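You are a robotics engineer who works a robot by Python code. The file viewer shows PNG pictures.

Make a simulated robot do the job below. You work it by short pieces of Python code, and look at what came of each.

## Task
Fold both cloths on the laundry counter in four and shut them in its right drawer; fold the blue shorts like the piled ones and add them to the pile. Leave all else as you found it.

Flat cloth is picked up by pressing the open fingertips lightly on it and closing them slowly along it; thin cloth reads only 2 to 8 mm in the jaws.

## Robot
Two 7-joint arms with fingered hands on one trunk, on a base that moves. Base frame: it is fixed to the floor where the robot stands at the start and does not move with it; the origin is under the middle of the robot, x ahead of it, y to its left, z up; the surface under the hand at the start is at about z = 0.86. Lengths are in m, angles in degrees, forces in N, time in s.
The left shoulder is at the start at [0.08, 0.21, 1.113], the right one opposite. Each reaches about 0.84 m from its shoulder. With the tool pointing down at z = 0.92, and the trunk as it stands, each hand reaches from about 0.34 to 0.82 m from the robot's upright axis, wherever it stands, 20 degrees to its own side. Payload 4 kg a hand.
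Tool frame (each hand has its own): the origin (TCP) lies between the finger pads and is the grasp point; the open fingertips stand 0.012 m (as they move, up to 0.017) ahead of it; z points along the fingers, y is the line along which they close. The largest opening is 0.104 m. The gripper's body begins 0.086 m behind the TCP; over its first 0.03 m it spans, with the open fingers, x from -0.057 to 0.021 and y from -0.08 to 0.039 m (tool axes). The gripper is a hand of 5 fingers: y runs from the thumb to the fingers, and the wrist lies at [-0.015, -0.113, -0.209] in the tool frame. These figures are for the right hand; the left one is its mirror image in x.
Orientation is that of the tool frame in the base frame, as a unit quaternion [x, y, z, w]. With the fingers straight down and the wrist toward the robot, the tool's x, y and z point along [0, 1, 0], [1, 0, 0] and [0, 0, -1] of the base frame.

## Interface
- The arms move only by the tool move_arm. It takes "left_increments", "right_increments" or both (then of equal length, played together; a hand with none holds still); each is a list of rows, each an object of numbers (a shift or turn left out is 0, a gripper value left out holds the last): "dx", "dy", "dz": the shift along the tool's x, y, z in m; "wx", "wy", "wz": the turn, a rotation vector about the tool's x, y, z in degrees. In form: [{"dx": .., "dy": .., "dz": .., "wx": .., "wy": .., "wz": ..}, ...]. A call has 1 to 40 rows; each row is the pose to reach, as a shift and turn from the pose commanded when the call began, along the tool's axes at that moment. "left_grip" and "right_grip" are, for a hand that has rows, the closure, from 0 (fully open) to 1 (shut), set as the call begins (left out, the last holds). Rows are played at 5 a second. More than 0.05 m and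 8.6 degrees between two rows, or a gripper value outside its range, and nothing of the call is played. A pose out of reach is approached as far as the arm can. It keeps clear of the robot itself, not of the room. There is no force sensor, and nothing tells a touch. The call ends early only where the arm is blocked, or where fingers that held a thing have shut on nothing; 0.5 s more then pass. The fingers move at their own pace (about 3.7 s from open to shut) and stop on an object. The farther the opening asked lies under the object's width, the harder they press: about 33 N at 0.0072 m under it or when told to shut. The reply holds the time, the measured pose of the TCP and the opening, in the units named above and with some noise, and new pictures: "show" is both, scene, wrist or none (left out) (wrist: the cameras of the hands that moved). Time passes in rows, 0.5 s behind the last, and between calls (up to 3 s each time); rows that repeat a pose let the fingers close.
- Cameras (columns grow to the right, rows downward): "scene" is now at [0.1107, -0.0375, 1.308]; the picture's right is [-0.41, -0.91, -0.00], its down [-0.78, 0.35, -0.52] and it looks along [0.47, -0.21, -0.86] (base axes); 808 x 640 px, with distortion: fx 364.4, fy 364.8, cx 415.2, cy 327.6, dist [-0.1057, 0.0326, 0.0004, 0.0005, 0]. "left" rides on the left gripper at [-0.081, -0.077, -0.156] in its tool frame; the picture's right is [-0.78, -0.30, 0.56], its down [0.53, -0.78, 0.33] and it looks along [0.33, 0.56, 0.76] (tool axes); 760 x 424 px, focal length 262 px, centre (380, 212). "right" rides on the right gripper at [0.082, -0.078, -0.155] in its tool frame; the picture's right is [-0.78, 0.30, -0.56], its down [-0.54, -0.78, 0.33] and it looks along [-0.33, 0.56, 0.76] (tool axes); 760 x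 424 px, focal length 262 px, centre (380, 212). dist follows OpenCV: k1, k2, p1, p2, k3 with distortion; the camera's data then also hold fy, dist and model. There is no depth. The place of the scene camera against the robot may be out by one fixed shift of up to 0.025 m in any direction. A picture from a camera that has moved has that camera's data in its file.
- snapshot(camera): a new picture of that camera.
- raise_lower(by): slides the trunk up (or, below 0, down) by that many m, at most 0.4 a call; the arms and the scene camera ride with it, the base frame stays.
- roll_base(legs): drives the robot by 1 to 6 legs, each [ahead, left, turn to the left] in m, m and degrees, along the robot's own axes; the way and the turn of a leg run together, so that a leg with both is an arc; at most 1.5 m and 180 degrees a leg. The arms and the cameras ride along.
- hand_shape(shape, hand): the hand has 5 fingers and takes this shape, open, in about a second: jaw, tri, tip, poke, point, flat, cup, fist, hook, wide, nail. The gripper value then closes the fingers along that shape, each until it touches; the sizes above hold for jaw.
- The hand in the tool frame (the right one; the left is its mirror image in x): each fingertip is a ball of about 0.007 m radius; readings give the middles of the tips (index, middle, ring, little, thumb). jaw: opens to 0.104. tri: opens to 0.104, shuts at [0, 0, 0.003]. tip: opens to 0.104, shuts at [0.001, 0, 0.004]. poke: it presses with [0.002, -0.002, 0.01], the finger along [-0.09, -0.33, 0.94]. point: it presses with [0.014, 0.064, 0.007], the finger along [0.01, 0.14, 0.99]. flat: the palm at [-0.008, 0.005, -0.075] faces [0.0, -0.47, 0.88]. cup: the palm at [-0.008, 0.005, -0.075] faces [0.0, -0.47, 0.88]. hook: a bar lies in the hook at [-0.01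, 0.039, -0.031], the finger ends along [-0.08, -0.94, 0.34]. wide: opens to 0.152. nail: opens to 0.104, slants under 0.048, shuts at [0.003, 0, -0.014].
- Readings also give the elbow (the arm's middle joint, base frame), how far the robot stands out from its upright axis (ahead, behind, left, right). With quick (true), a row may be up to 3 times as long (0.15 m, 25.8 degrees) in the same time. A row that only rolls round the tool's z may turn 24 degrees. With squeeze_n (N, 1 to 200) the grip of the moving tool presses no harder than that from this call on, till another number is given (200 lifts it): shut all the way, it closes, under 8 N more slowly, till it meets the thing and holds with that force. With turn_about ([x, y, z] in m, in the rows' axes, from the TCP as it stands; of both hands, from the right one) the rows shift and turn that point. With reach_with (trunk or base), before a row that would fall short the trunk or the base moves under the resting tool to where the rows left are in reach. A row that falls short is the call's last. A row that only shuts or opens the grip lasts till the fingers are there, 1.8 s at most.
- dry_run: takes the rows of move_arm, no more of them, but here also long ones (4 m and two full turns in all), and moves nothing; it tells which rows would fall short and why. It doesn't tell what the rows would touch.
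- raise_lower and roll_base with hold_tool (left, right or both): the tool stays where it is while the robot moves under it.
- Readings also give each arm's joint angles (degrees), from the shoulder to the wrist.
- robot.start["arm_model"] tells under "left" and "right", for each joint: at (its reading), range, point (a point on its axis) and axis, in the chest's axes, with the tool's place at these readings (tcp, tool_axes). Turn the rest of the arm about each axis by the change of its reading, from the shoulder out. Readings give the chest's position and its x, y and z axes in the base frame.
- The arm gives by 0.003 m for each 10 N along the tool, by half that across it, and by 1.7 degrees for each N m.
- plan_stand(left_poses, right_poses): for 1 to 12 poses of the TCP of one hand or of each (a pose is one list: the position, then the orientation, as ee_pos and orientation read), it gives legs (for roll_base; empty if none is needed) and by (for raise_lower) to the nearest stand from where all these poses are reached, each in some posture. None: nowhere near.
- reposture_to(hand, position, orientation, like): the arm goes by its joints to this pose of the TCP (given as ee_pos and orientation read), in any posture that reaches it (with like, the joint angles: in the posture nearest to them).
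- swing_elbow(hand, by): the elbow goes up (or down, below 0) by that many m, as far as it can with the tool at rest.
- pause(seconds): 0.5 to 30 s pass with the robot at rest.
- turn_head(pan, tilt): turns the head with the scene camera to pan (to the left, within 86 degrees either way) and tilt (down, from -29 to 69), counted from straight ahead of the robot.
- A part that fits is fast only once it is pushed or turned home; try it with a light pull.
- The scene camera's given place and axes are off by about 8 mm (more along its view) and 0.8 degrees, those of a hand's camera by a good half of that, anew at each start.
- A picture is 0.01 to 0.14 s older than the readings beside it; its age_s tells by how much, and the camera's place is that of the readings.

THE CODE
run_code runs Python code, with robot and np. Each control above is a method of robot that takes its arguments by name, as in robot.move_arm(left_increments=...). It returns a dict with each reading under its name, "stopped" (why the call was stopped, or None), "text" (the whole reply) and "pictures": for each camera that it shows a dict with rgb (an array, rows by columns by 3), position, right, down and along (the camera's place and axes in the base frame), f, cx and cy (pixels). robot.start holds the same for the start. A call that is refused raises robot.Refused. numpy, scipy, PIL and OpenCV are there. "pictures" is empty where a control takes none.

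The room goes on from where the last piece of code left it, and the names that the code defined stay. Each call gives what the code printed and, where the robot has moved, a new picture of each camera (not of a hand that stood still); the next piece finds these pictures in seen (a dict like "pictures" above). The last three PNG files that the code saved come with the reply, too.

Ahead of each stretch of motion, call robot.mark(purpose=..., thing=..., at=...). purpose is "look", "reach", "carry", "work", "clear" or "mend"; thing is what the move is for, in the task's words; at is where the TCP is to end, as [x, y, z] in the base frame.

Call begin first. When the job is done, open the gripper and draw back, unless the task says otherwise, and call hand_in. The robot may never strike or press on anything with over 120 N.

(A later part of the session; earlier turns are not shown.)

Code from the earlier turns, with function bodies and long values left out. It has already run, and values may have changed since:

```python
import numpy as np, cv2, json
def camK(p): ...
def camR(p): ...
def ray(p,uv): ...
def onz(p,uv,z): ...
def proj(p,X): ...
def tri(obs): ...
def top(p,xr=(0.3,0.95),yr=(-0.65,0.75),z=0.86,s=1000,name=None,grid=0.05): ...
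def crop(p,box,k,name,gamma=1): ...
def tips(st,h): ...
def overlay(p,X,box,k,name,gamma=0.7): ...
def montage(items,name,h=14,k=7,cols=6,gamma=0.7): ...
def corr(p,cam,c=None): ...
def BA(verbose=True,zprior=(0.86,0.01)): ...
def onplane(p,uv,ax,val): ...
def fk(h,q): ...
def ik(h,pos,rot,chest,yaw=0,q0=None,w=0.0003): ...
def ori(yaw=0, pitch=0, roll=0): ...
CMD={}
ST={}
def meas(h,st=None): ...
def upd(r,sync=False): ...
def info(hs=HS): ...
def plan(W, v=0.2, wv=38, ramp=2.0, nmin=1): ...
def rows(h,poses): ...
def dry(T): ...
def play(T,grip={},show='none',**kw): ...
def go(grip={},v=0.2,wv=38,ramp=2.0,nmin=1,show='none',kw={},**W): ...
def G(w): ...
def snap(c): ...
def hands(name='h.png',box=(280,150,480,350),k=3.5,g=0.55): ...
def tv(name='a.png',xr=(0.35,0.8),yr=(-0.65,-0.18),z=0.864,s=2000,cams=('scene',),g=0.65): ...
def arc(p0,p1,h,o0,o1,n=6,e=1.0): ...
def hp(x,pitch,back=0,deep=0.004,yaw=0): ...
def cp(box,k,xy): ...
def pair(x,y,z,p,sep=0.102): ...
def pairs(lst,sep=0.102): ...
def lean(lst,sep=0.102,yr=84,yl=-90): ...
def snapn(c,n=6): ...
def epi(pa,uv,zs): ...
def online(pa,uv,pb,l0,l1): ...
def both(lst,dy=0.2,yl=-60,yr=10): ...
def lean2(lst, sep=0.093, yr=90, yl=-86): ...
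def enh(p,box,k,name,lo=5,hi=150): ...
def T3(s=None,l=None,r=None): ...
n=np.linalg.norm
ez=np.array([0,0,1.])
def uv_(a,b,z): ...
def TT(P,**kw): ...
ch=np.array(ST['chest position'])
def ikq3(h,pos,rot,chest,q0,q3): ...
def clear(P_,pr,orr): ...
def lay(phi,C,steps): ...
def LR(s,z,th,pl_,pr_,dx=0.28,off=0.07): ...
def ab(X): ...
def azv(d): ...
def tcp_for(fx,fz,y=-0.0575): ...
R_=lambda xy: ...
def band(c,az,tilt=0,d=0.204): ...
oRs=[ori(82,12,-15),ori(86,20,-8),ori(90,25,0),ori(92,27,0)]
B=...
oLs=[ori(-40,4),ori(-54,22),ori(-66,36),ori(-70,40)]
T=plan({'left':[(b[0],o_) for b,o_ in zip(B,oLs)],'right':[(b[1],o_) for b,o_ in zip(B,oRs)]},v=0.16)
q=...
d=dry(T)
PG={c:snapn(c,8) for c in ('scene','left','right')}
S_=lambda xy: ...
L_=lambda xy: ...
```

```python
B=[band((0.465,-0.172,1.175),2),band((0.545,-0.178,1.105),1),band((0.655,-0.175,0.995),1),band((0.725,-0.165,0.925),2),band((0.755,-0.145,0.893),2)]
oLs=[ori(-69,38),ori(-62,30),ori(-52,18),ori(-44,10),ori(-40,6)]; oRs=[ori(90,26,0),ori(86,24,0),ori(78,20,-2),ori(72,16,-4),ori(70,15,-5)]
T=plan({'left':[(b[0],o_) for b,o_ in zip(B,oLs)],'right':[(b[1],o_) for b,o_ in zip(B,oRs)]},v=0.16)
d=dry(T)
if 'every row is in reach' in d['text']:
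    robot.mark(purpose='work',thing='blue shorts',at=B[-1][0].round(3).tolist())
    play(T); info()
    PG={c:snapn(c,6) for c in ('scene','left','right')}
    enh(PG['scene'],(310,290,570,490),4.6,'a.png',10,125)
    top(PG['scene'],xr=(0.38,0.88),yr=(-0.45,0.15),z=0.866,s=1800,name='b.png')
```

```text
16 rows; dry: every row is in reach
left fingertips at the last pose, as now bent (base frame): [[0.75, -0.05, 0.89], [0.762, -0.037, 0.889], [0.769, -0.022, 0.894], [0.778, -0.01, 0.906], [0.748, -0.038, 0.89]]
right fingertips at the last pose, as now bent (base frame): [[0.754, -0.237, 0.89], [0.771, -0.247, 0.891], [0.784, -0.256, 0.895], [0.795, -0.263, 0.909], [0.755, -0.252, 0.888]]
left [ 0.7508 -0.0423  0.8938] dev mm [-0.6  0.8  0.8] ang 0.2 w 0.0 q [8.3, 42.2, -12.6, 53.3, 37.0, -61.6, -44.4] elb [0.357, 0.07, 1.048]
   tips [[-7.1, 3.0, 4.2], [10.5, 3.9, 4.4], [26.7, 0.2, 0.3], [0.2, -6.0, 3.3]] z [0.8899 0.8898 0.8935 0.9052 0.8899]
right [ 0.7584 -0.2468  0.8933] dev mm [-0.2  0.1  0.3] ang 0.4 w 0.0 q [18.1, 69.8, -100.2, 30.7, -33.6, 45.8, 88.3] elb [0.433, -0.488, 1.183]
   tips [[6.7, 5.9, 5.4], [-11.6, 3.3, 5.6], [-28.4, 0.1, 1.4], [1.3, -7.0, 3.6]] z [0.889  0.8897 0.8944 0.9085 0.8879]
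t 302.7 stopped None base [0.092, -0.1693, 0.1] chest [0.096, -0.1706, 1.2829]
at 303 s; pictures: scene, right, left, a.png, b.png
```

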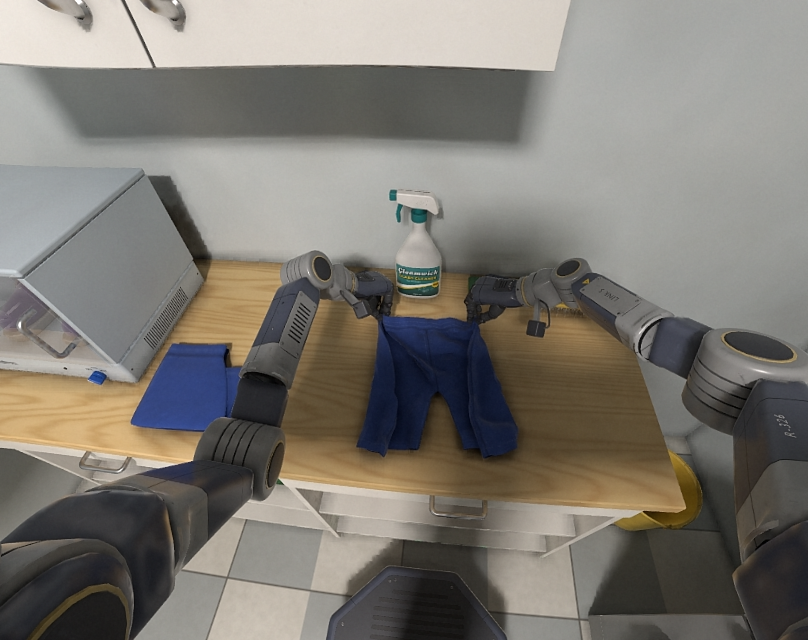

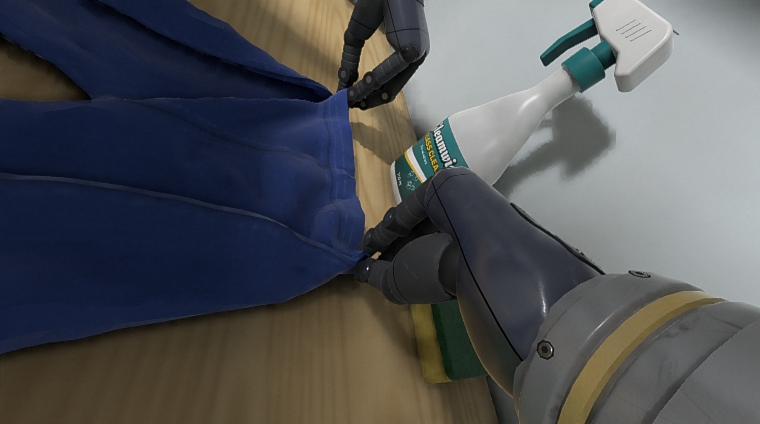

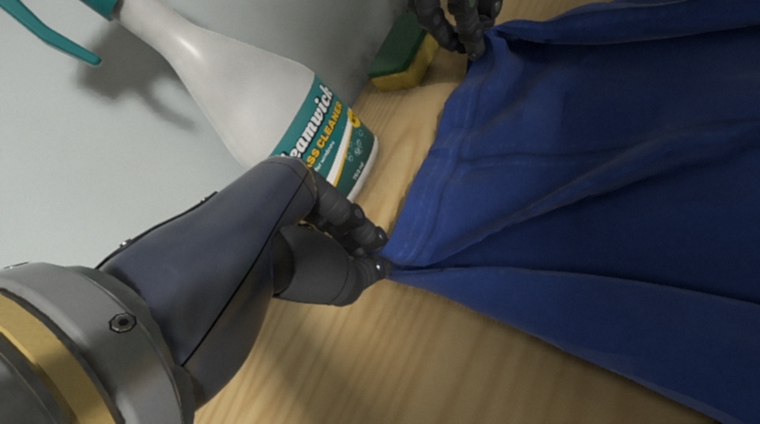

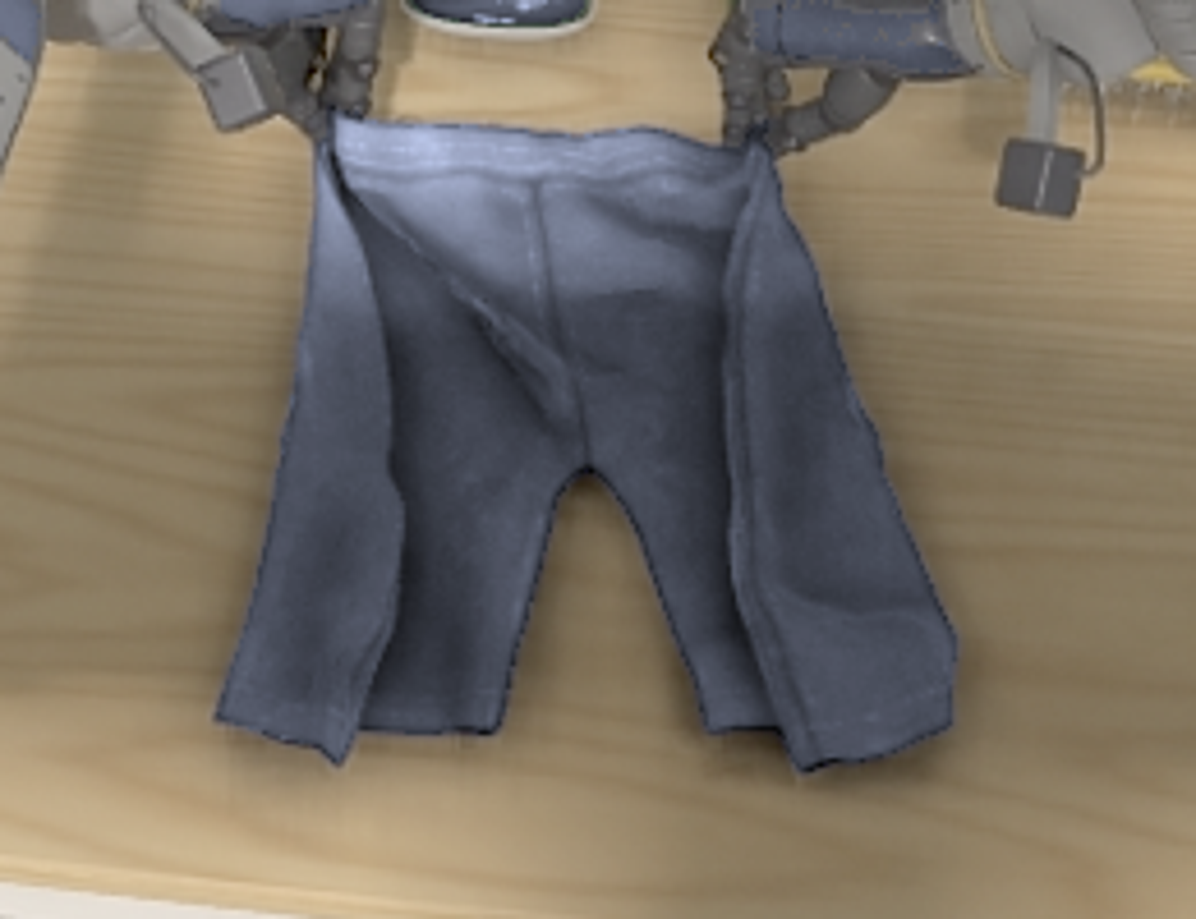

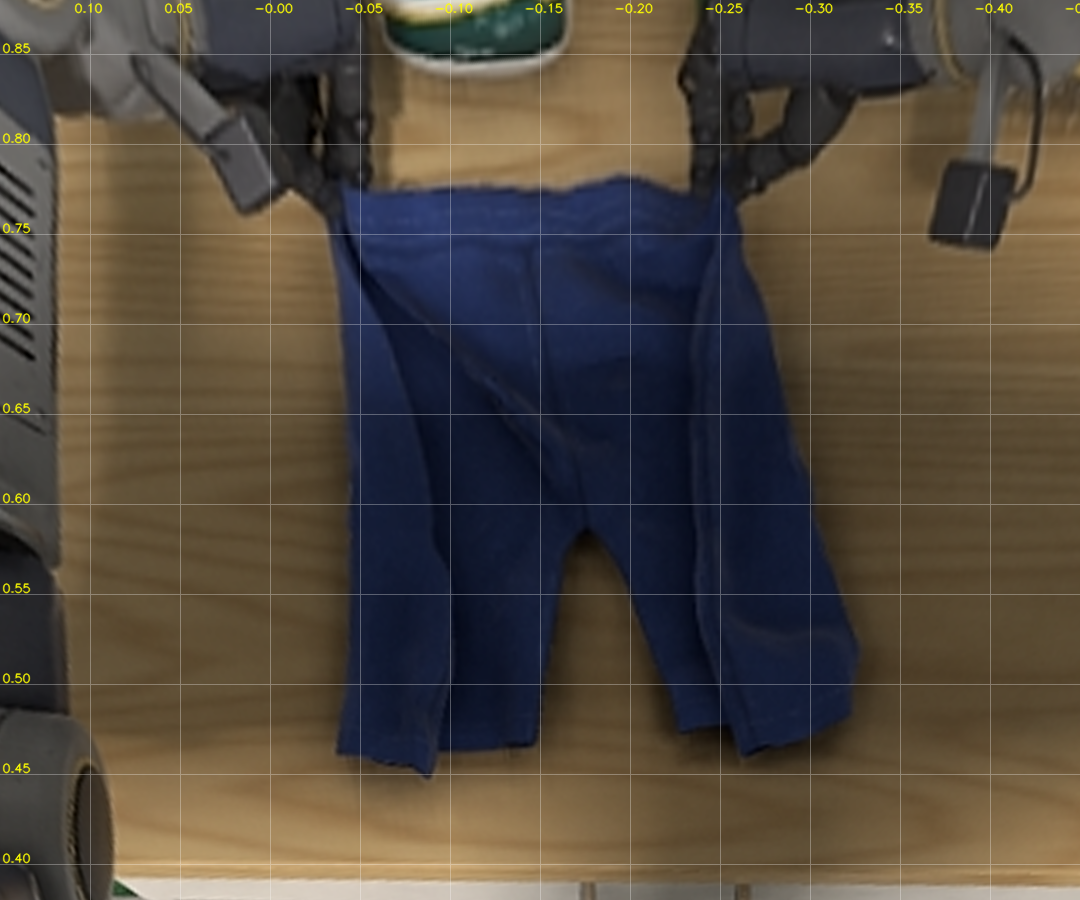

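```python
pr=CMD['right'][0].copy(); orr=CMD['right'][1]
Wp=[(pr+[0,0,-0.004],orr),(pr+[0.0,-0.006,0.02],orr),(pr+[-0.06,-0.015,0.075],ori(76,12,-3)),((0.54,-0.27,0.975),ori(88,4)),((0.49,-0.265,0.945),ori(90,0))]
T=plan({'right':Wp},v=[0.01,0.05,0.15,0.2,0.15])
d=dry(T)
if 'every row is in reach' in d['text']:
    robot.mark(purpose='reach',thing='blue shorts',at=[0.49,-0.26,0.88])
    play(T,grip={'right':G(0.04)}); info()
    PG={c:snapn(c,8) for c in ('scene','left','right')}
    enh(PG['scene'],(310,290,570,490),4.6,'a.png',10,125)
    enh(PG['right'],(200,100,600,424),3,'b.png',8,100)
```

```text
16 rows; dry: every row is in reach
right fingertips at the last pose, as now bent (base frame): [[0.482, -0.259, 0.94], [0.501, -0.262, 0.94], [0.517, -0.265, 0.944], [0.531, -0.264, 0.957], [0.488, -0.273, 0.941]]
left [ 0.751  -0.042   0.8938] dev mm [-0.4  1.1  0.8] ang 0.1 w 0.0 q [8.3, 42.3, -12.6, 53.1, 37.1, -61.5, -44.5] elb [0.357, 0.07, 1.048]
   tips [[-7.1, 3.0, 4.2], [10.5, 3.9, 4.4], [26.7, 0.2, 0.3], [0.2, -6.0, 3.3]] z [0.8899 0.8898 0.8935 0.9053 0.8899]
right [ 0.4895 -0.2653  0.9453] dev mm [-0.5 -0.3  0.3] ang 0.4 w 0.0395 q [42.3, 96.0, -123.8, 100.2, -48.4, 30.6, 113.8] elb [0.378, -0.594, 1.325]
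   tips [[6.1, 26.2, 3.9], [-11.5, 27.0, 4.5], [-27.7, 26.9, 0.8], [0.2, -27.7, 3.1]] z [0.9413 0.9408 0.9445 0.9579 0.9423]
t 307.0 stopped None base [0.0921, -0.1693, 0.1] chest [0.0955, -0.1707, 1.2829]
at 307 s; pictures: scene, right, a.png, b.png
```

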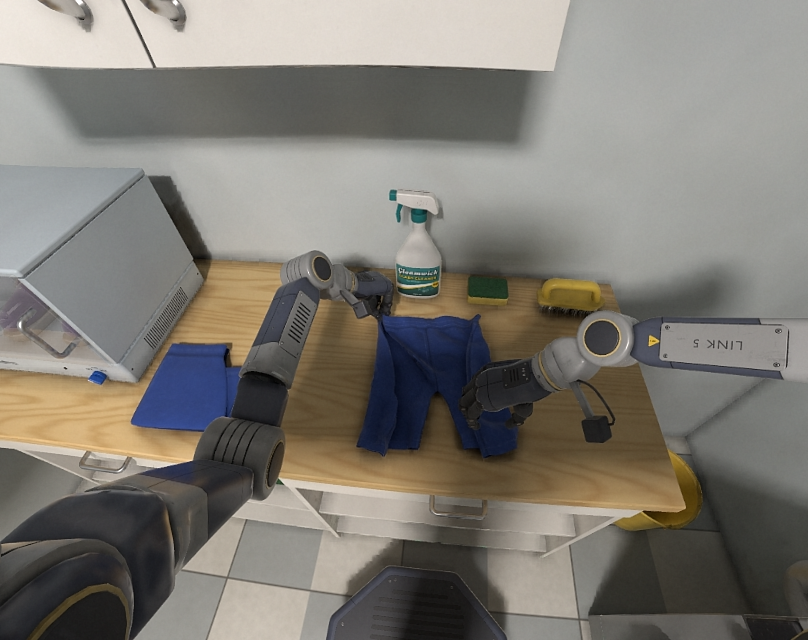

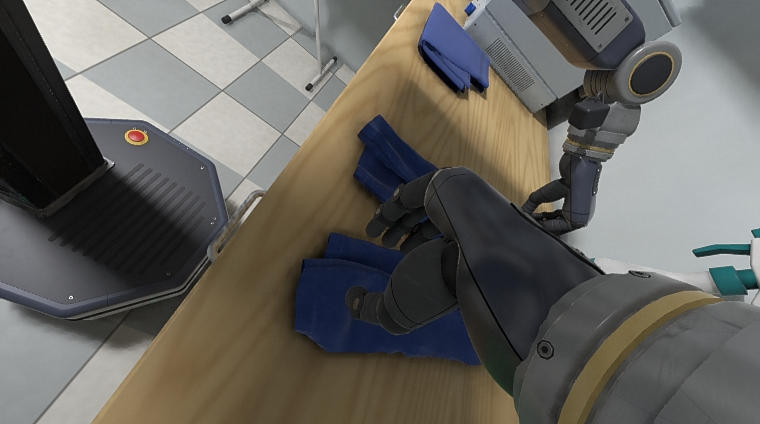

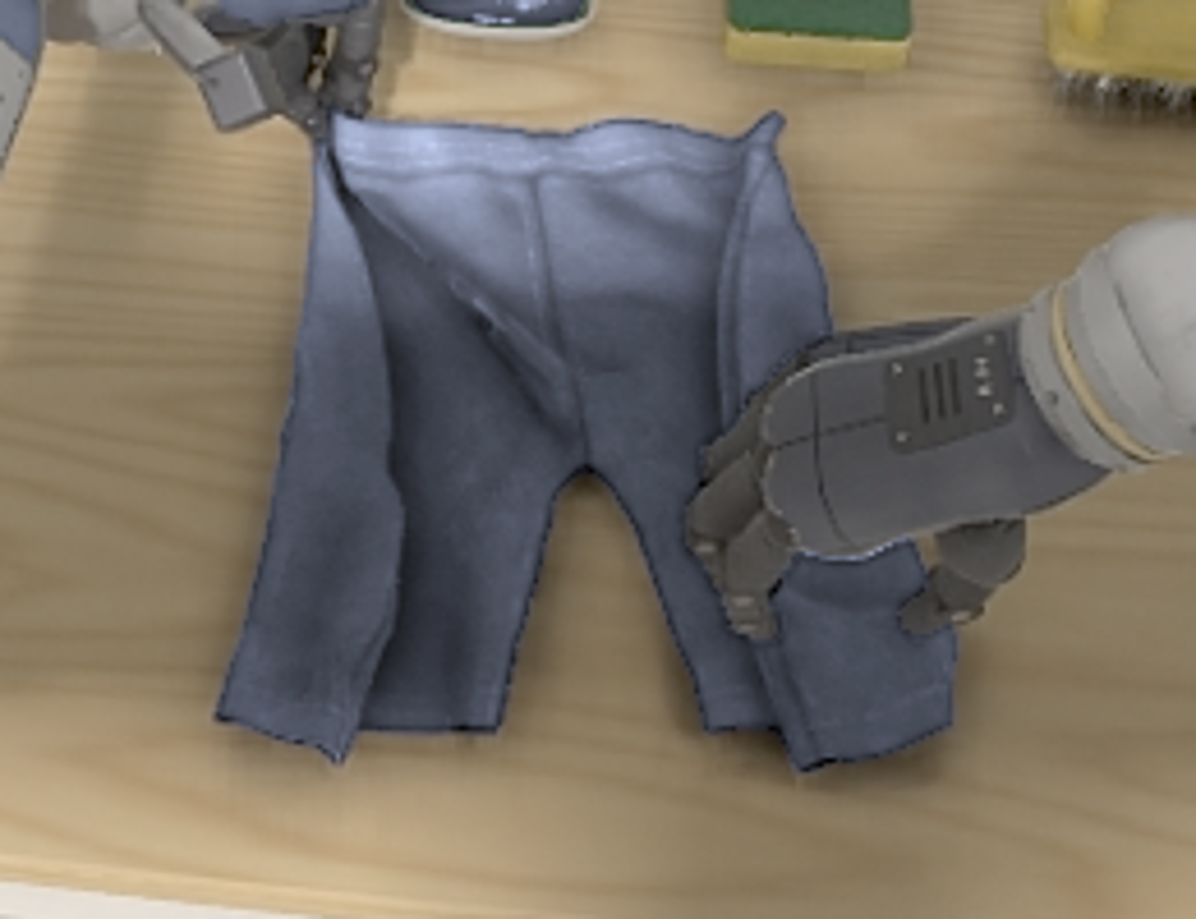

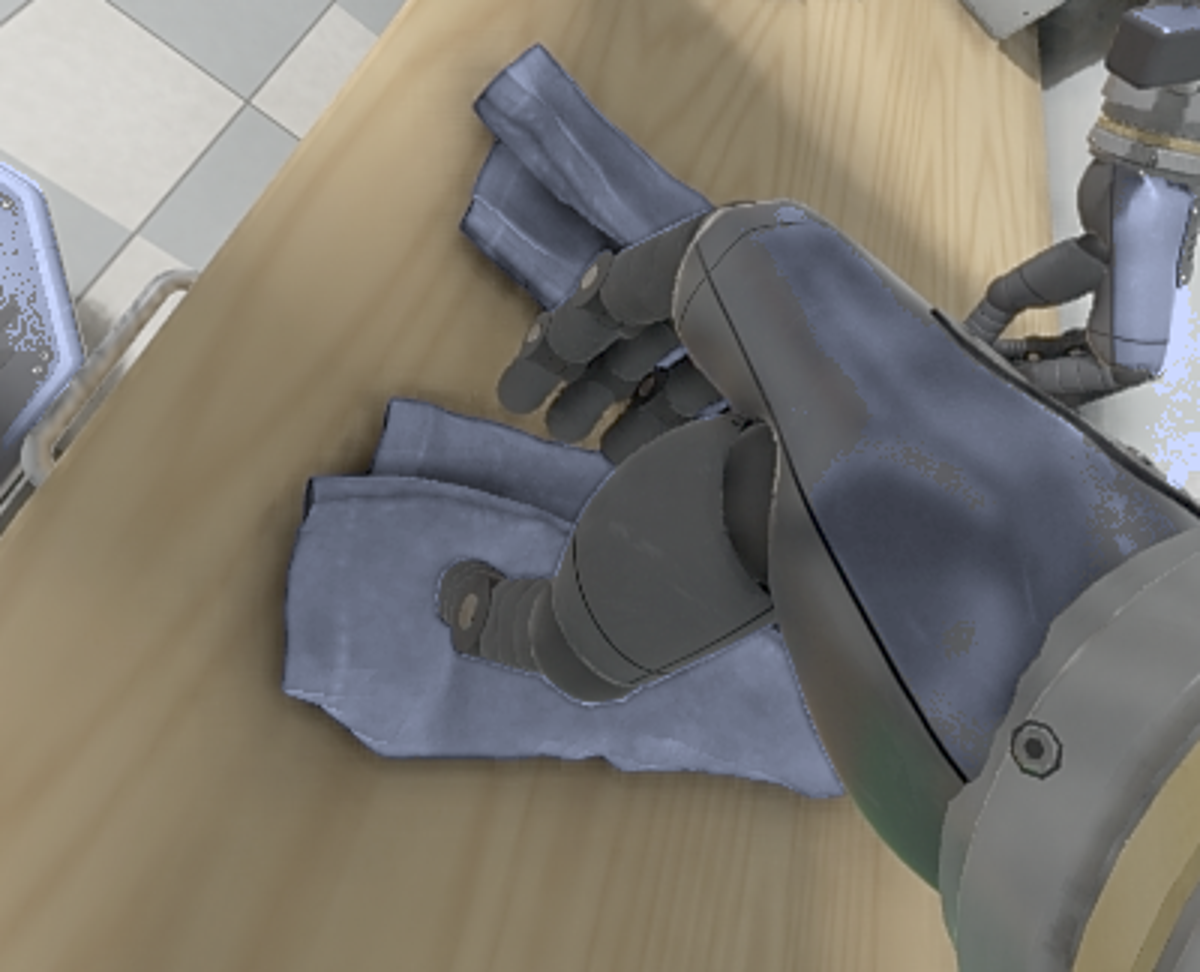

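```python
S_=lambda xy:((310,290),4.6,xy); R_=lambda xy:((200,100),3,xy)
for nm,kw in {'R flap corner':dict(scene=S_((802,768)),right=R_((312,480))),'R flap seam':dict(scene=S_((818,760)),right=R_((312,500))),'R fold':dict(scene=S_((950,722)),right=R_((286,690))),'R inner':dict(scene=S_((708,730)),right=R_((392,402))),
 'L flap corner':dict(scene=S_((340,765)),right=R_((475,105))),'L fold':dict(scene=S_((217,717)),right=R_((538,45))),'L inner':dict(scene=S_((497,732)),right=R_((462,228))),'L edge':dict(scene=S_((400,600)),right=R_((600,235))),'R edge':dict(scene=S_((752,655)),right=R_((450,482)))}.items():
    X,e=TT(PG,**kw); print(nm,X,e)
```

```text
R flap corner [ 0.461 -0.263  0.87 ] [0.7 0.7]
R flap seam [ 0.464 -0.268  0.872] [0.5 0.5]
R fold [ 0.48  -0.318  0.878] [0.7 0.7]
R inner [ 0.472 -0.227  0.872] [0.4 0.4]
L flap corner [ 0.447 -0.088  0.871] [0.3 0.3]
L fold [ 0.457 -0.041  0.879] [0.4 0.4]
L inner [ 0.466 -0.146  0.87 ] [0.8 0.8]
L edge [ 0.521 -0.103  0.87 ] [3.4 3.4]
R edge [ 0.501 -0.243  0.878] [0.2 0.2]
at 307 s; pictures: none, as the robot has not moved
```

```python
oF=ori(103,-8); pF=np.array([0.488,-0.264,0.880])
T=plan({'right':[(pF+[0,0,0.02],oF),(pF,oF)]},v=[0.1,0.05])
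d=dry(T)
if 'every row is in reach' in d['text']:
    play(T)
    a0=snapn('right',3)
    play({'right':[(pF+np.array([0,0,-0.002])*min(1,(i+1)/5),oF) for i in range(7)]},grip={'right':1}); info(['right'])
    enh(a0,(270,170,480,370),4.5,'a.png',8,100)
    enh(snapn('right',4),(270,170,480,370),4.5,'b.png',8,100)
```

```text
7 rows; dry: every row is in reach
right fingertips at the last pose, as now bent (base frame): [[0.476, -0.24, 0.873], [0.492, -0.236, 0.873], [0.509, -0.231, 0.877], [0.522, -0.225, 0.888], [0.494, -0.291, 0.881]]
right [ 0.4881 -0.2633  0.8785] dev mm [0.1 0.7 0.5] ang 0.2 w 0.0 q [31.4, 89.5, -129.4, 90.7, -55.1, 34.0, 109.4] elb [0.418, -0.551, 1.293]
   tips [[6.7, 3.1, 4.1], [-10.2, 3.8, 4.7], [-28.8, 0.1, 0.0], [-1.3, -8.1, 3.3]] z [0.874  0.8733 0.8784 0.8905 0.8764]
t 312.0 stopped None base [0.0921, -0.1693, 0.1] chest [0.0956, -0.1704, 1.2826]
at 312 s; pictures: scene, right, a.png, b.png
```

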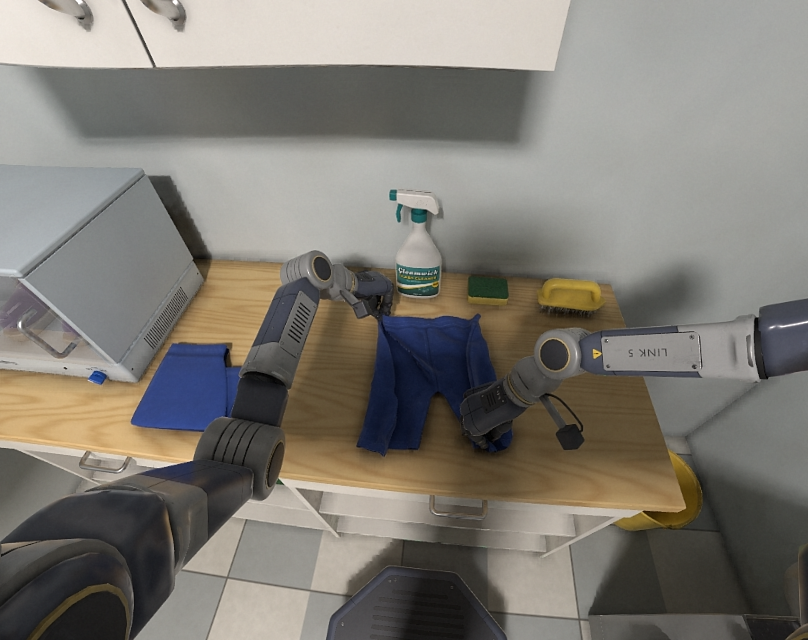

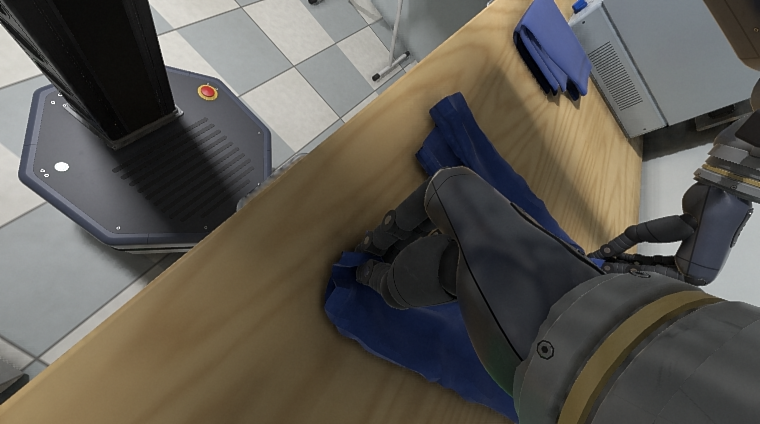

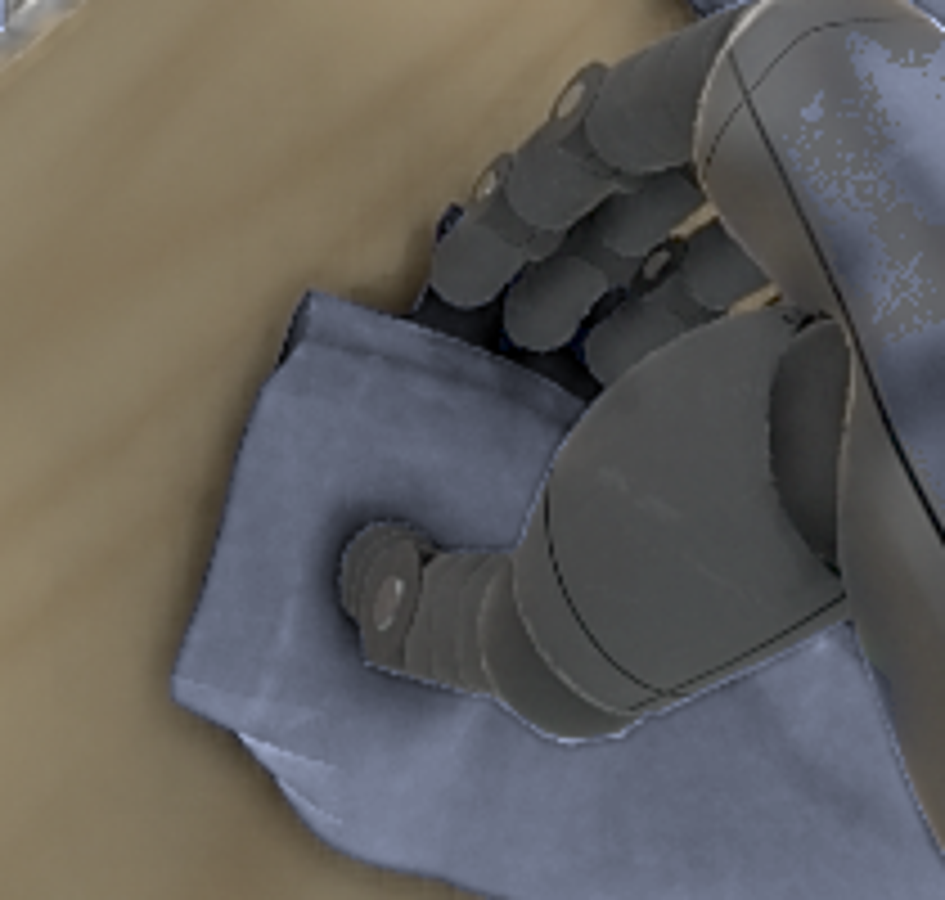

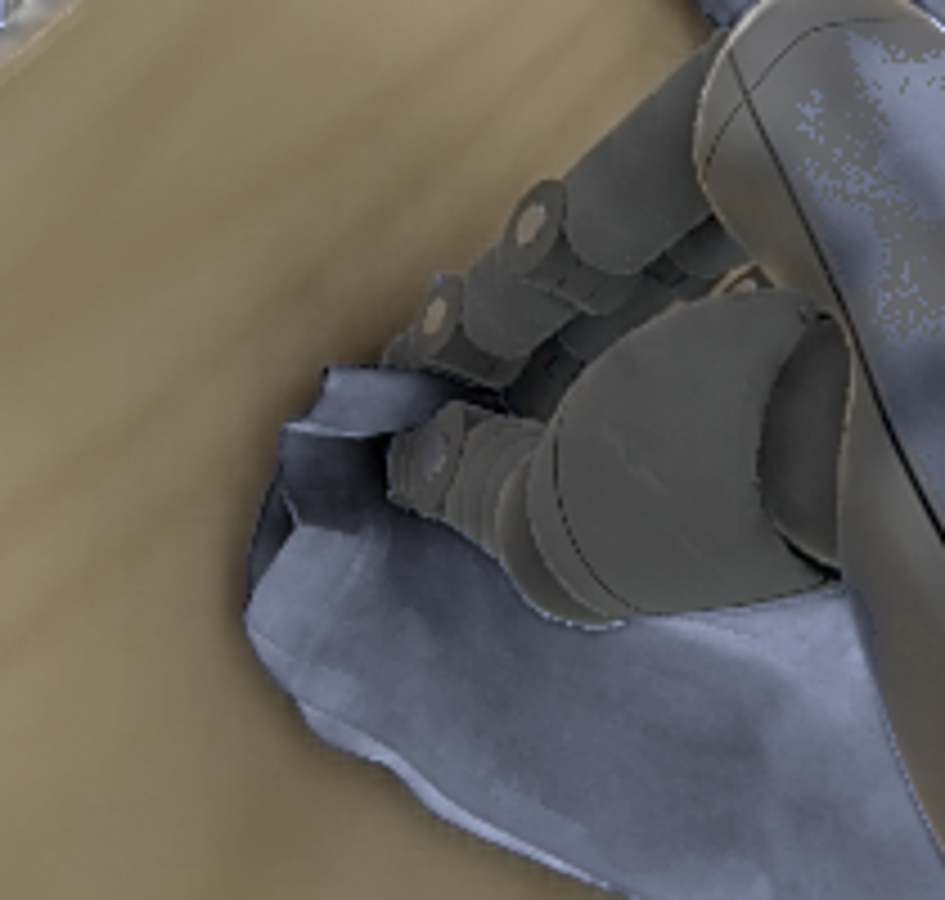

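```python
robot.mark(purpose='work',thing='blue shorts',at=[0.512,-0.372,0.886])
go(right=[((0.49,-0.272,0.905),ori(103,-5)),((0.496,-0.305,0.925),ori(103,3))],v=0.08); info(['right'])
enh(snapn('right',4),(240,130,520,410),3.8,'a.png',8,100)
enh(snapn('scene',4),(400,300,560,480),5.5,'b.png',10,125)
```

```text
right [ 0.4957 -0.3051  0.9255] dev mm [-0.3 -0.1  0.5] ang 0.3 w 0.0 q [47.9, 87.2, -119.7, 89.9, -45.9, 48.4, 91.4] elb [0.358, -0.616, 1.278]
   tips [[7.8, 3.5, 4.2], [-10.2, 3.8, 4.7], [-28.8, 0.1, 0.0], [-1.3, -8.1, 3.3]] z [0.9215 0.921  0.9255 0.9382 0.9218]
t 313.9 stopped None base [0.0921, -0.1693, 0.2] chest [0.0956, -0.1708, 1.2826]
at 314 s; pictures: scene, right, a.png, b.png
```

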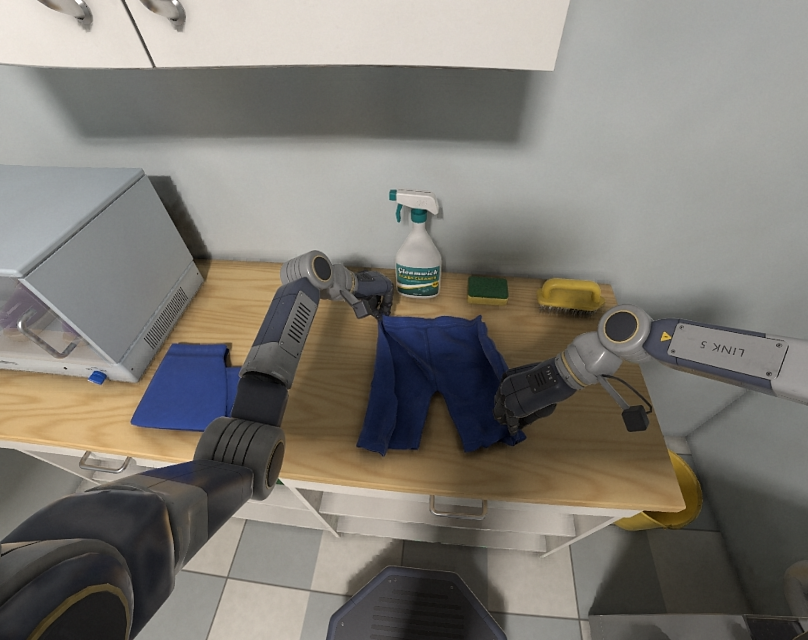

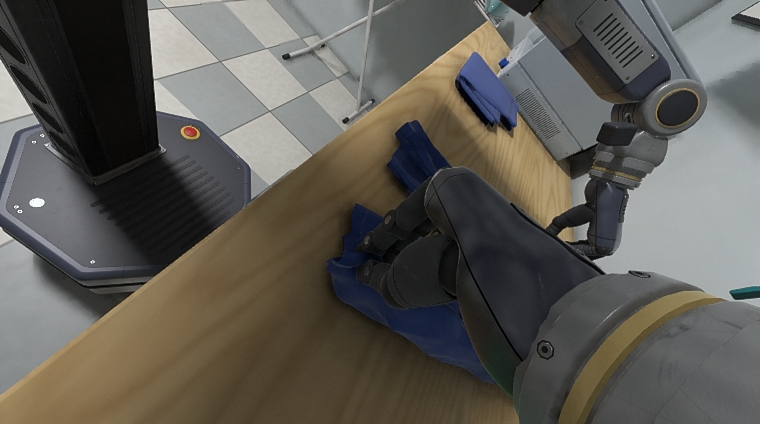

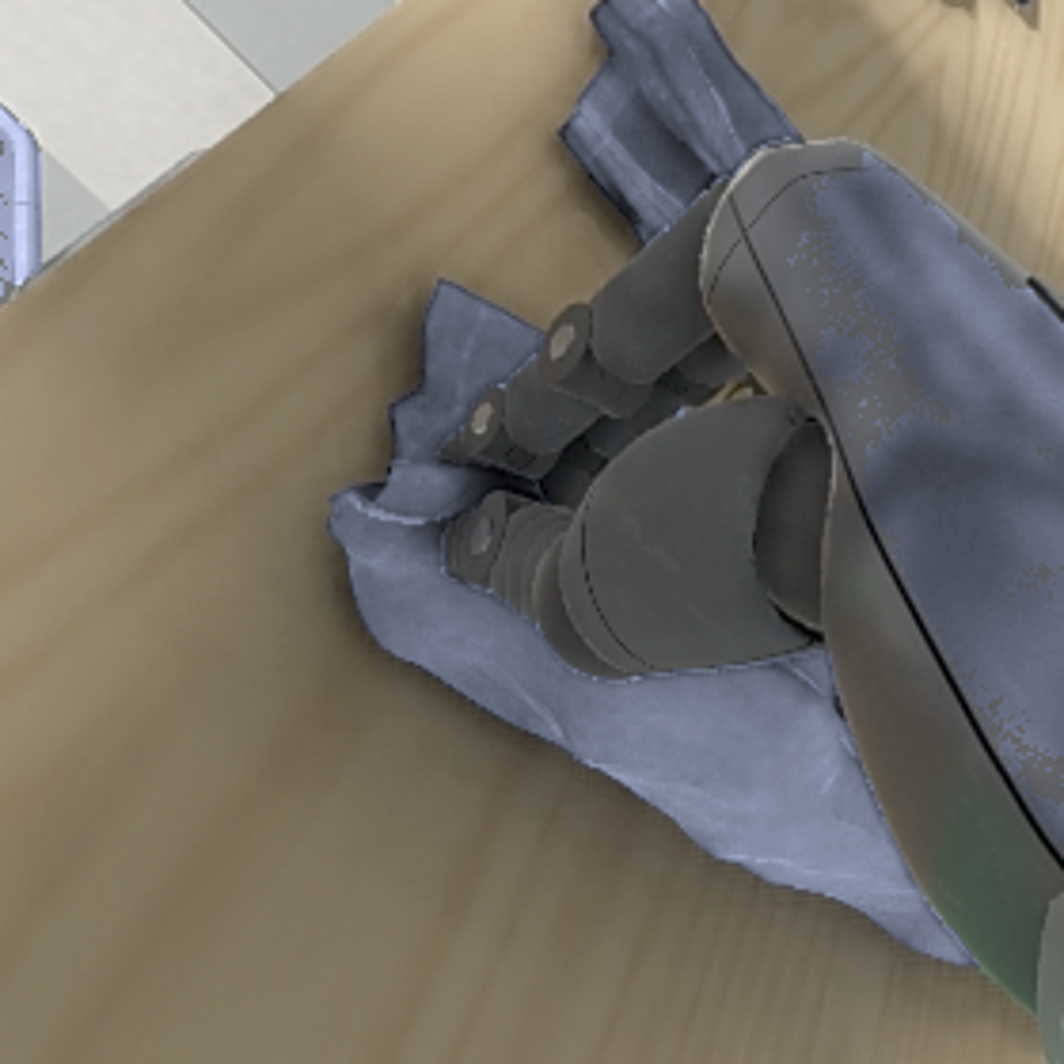

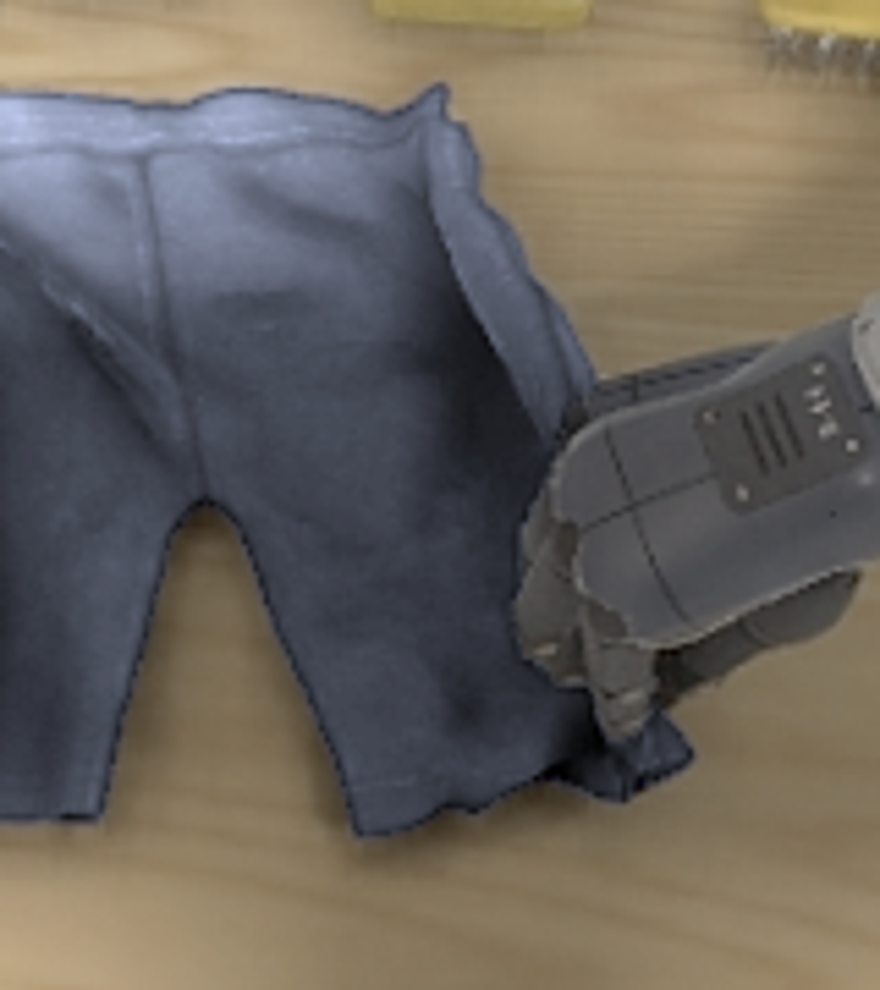

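```python
oE=ori(103,15)
go(right=[((0.504,-0.342,0.912),ori(103,10)),((0.511,-0.365,0.887),oE)],v=0.08)
a0=snapn('scene',3)
hE=azv(103); pE=np.array([0.511,-0.365,0.887])
seq=[(pE-hE*k+ez*z,oE) for k,z in [(0.003,-0.002),(0.009,-0.003),(0.018,-0.003),(0.03,-0.003),(0.043,-0.001),(0.053,0.008),(0.058,0.025),(0.058,0.045)]]
play({'right':seq},grip={'right':G(0.04)}); info(['right'])
enh(a0,(400,300,580,480),5,'a.png',10,125)
enh(snapn('scene',4),(400,300,580,480),5,'b.png',10,125)
enh(snapn('right',4),(240,110,540,410),3.5,'c.png',8,100)
```

```text
right [ 0.5234 -0.4217  0.9327] dev mm [-0.6 -0.2  0.7] ang 0.2 w 0.0409 q [58.5, 79.9, -113.9, 66.7, -36.4, 76.4, 67.4] elb [0.309, -0.644, 1.238]
   tips [[6.0, 27.1, 3.8], [-10.7, 27.4, 4.2], [-27.5, 28.3, -0.3], [-0.1, -28.0, 3.2]] z [0.9359 0.9357 0.9403 0.9517 0.9225]
t 317.7 stopped None base [0.0921, -0.1693, 0.2] chest [0.0953, -0.1711, 1.2826]
at 318 s; pictures: scene, right, a.png, b.png, c.png
```

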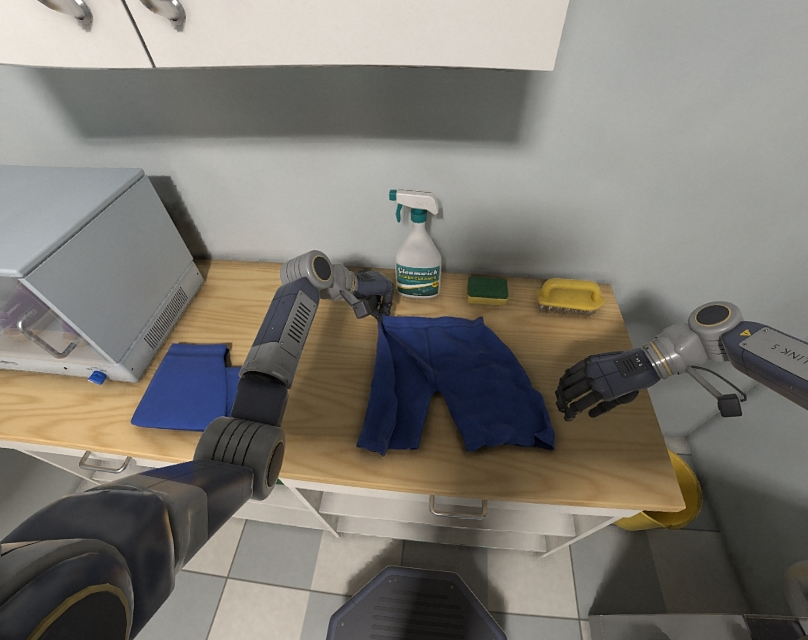

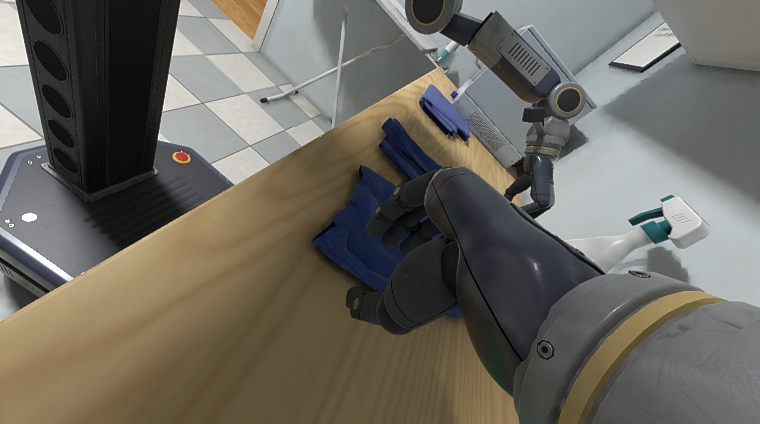

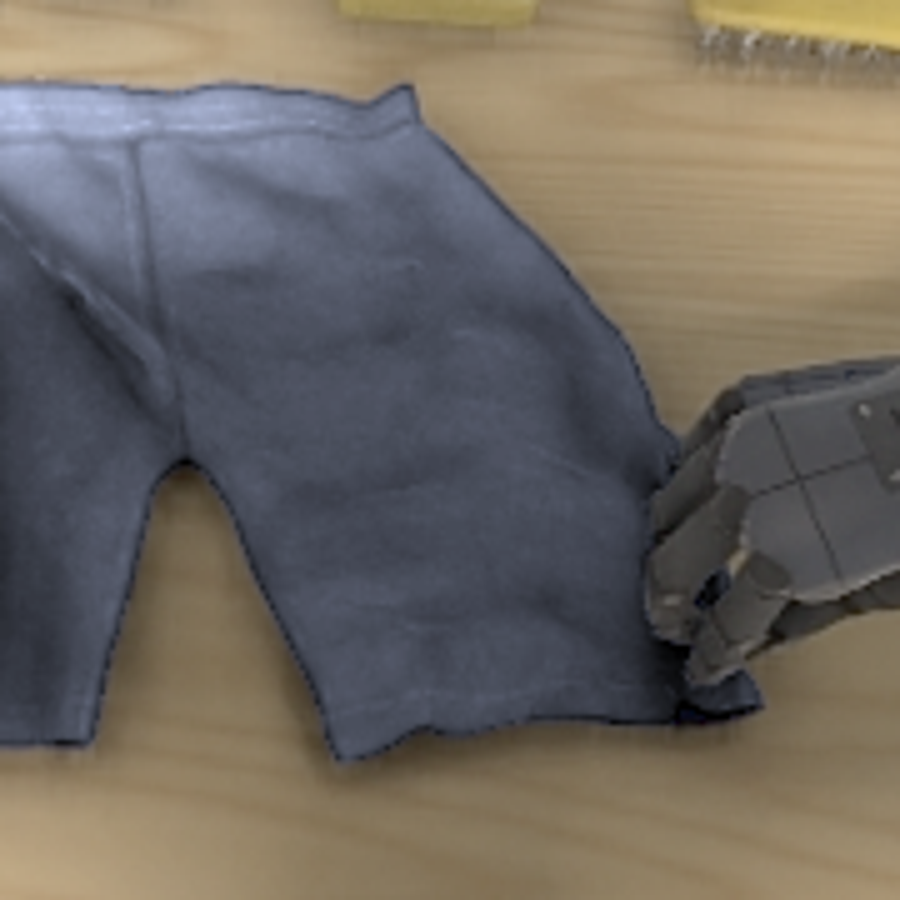

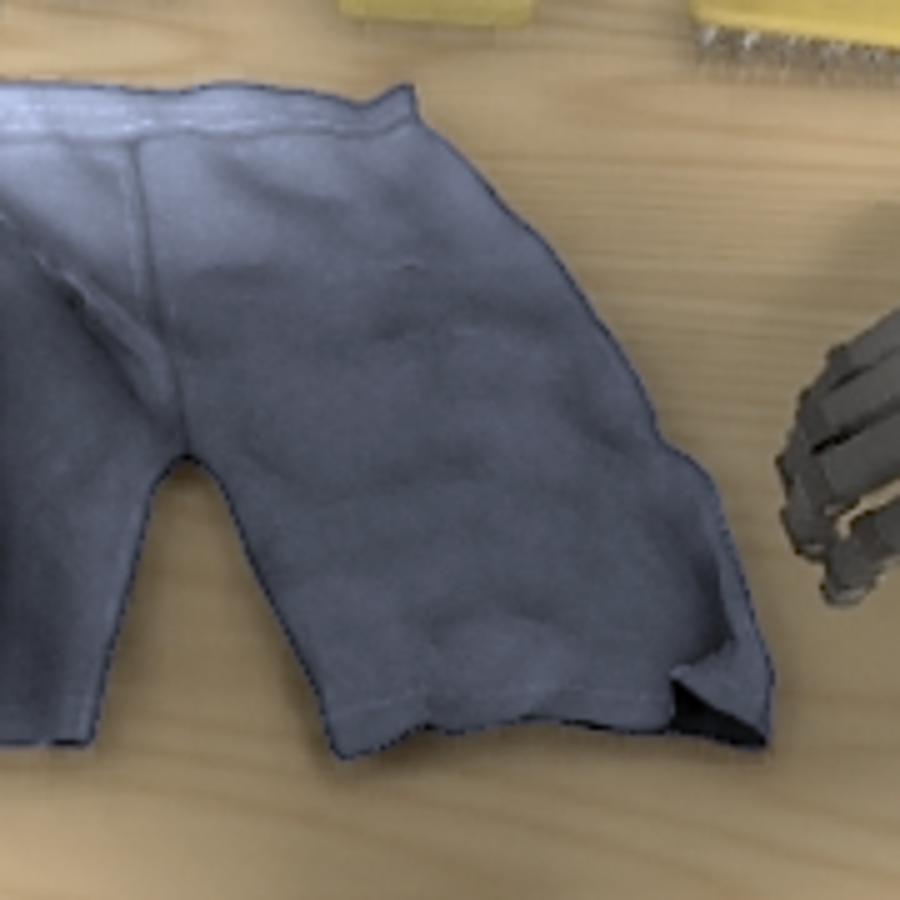

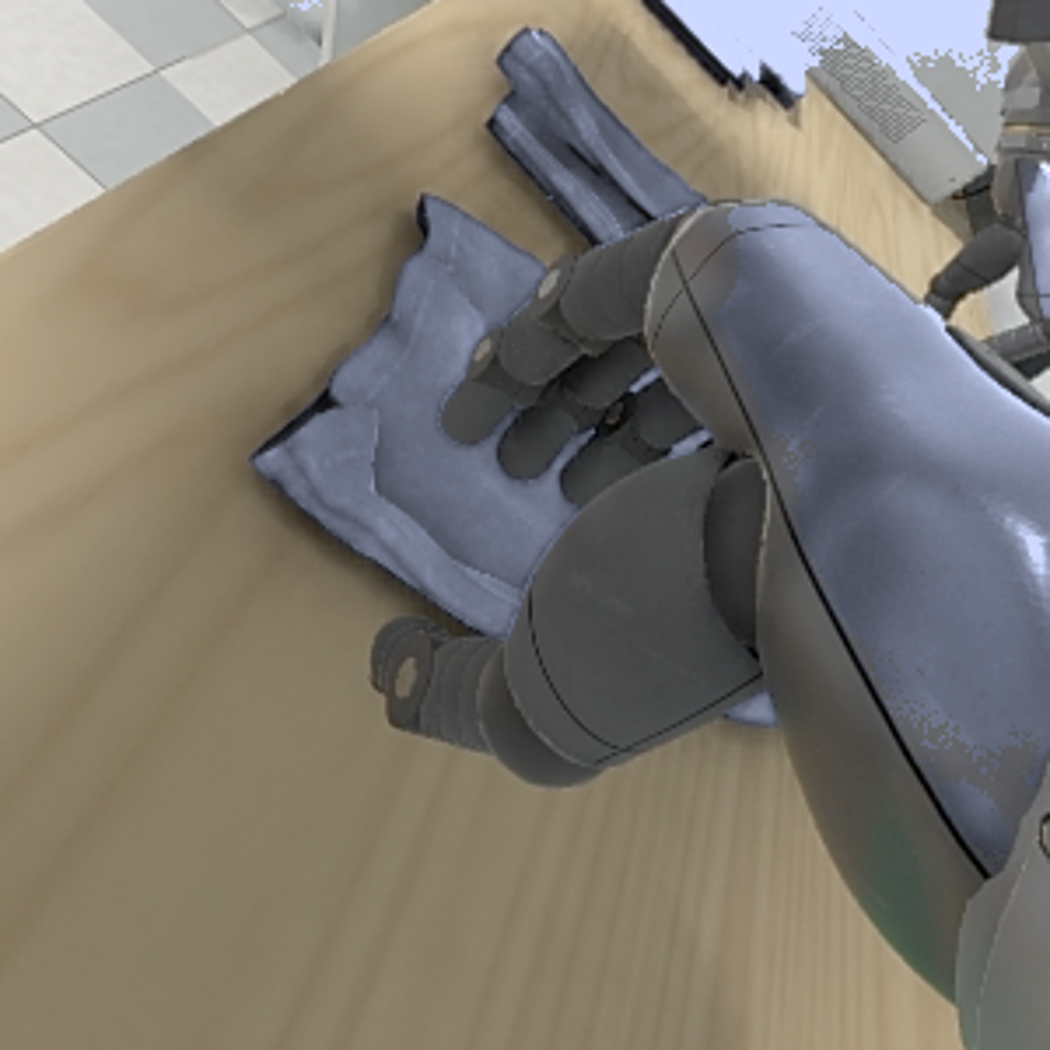

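```python
PG={c:snapn(c,8) for c in ('scene','left','right')}
top(PG['scene'],xr=(0.38,0.88),yr=(-0.45,0.05),z=0.868,s=2000,name='c.png')
oF=ori(82,10); pF=np.array([0.472,-0.083,0.880])
T=plan({'right':[((0.505,-0.30,0.965),ori(96,14)),((0.478,-0.13,0.945),ori(85,11)),(pF+[0,-0.002,0.022],oF),(pF,oF)]},v=[0.2,0.2,0.12,0.05])
qq,e,P_=ikq3('left',*CMD['left'],ch,np.array(ST['left_joint angles']),-12.6)
print(min(int(clear(P_,*t)*1000) for t in T['right']))
d=dry(T)
if 'every row is in reach' in d['text']:
    robot.mark(purpose='reach',thing='blue shorts',at=pF.tolist())
    play(T,grip={'right':G(0.03)}); info(['right'])
    enh(snapn('right',4),(270,170,480,370),4.5,'a.png',8,100)
```

```text
90
15 rows; dry: every row is in reach
right fingertips at the last pose, as now bent (base frame): [[0.469, -0.055, 0.881], [0.486, -0.057, 0.881], [0.502, -0.059, 0.885], [0.517, -0.062, 0.897], [0.468, -0.11, 0.872]]
right [ 0.4713 -0.0829  0.8799] dev mm [-0.7  0.1 -0.1] ang 0.2 w 0.0286 q [10.0, 86.1, -134.7, 91.0, -36.3, -2.5, 121.6] elb [0.464, -0.448, 1.276]
   tips [[5.9, 22.3, 4.1], [-10.7, 21.9, 3.7], [-26.1, 23.3, 0.3], [0.0, -22.5, 2.6]] z [0.8797 0.88   0.8837 0.8957 0.8735]
t 321.1 stopped None base [0.0921, -0.1693, 0.2] chest [0.0956, -0.1699, 1.2826]
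at 321 s; pictures: scene, right, c.png, a.png
```

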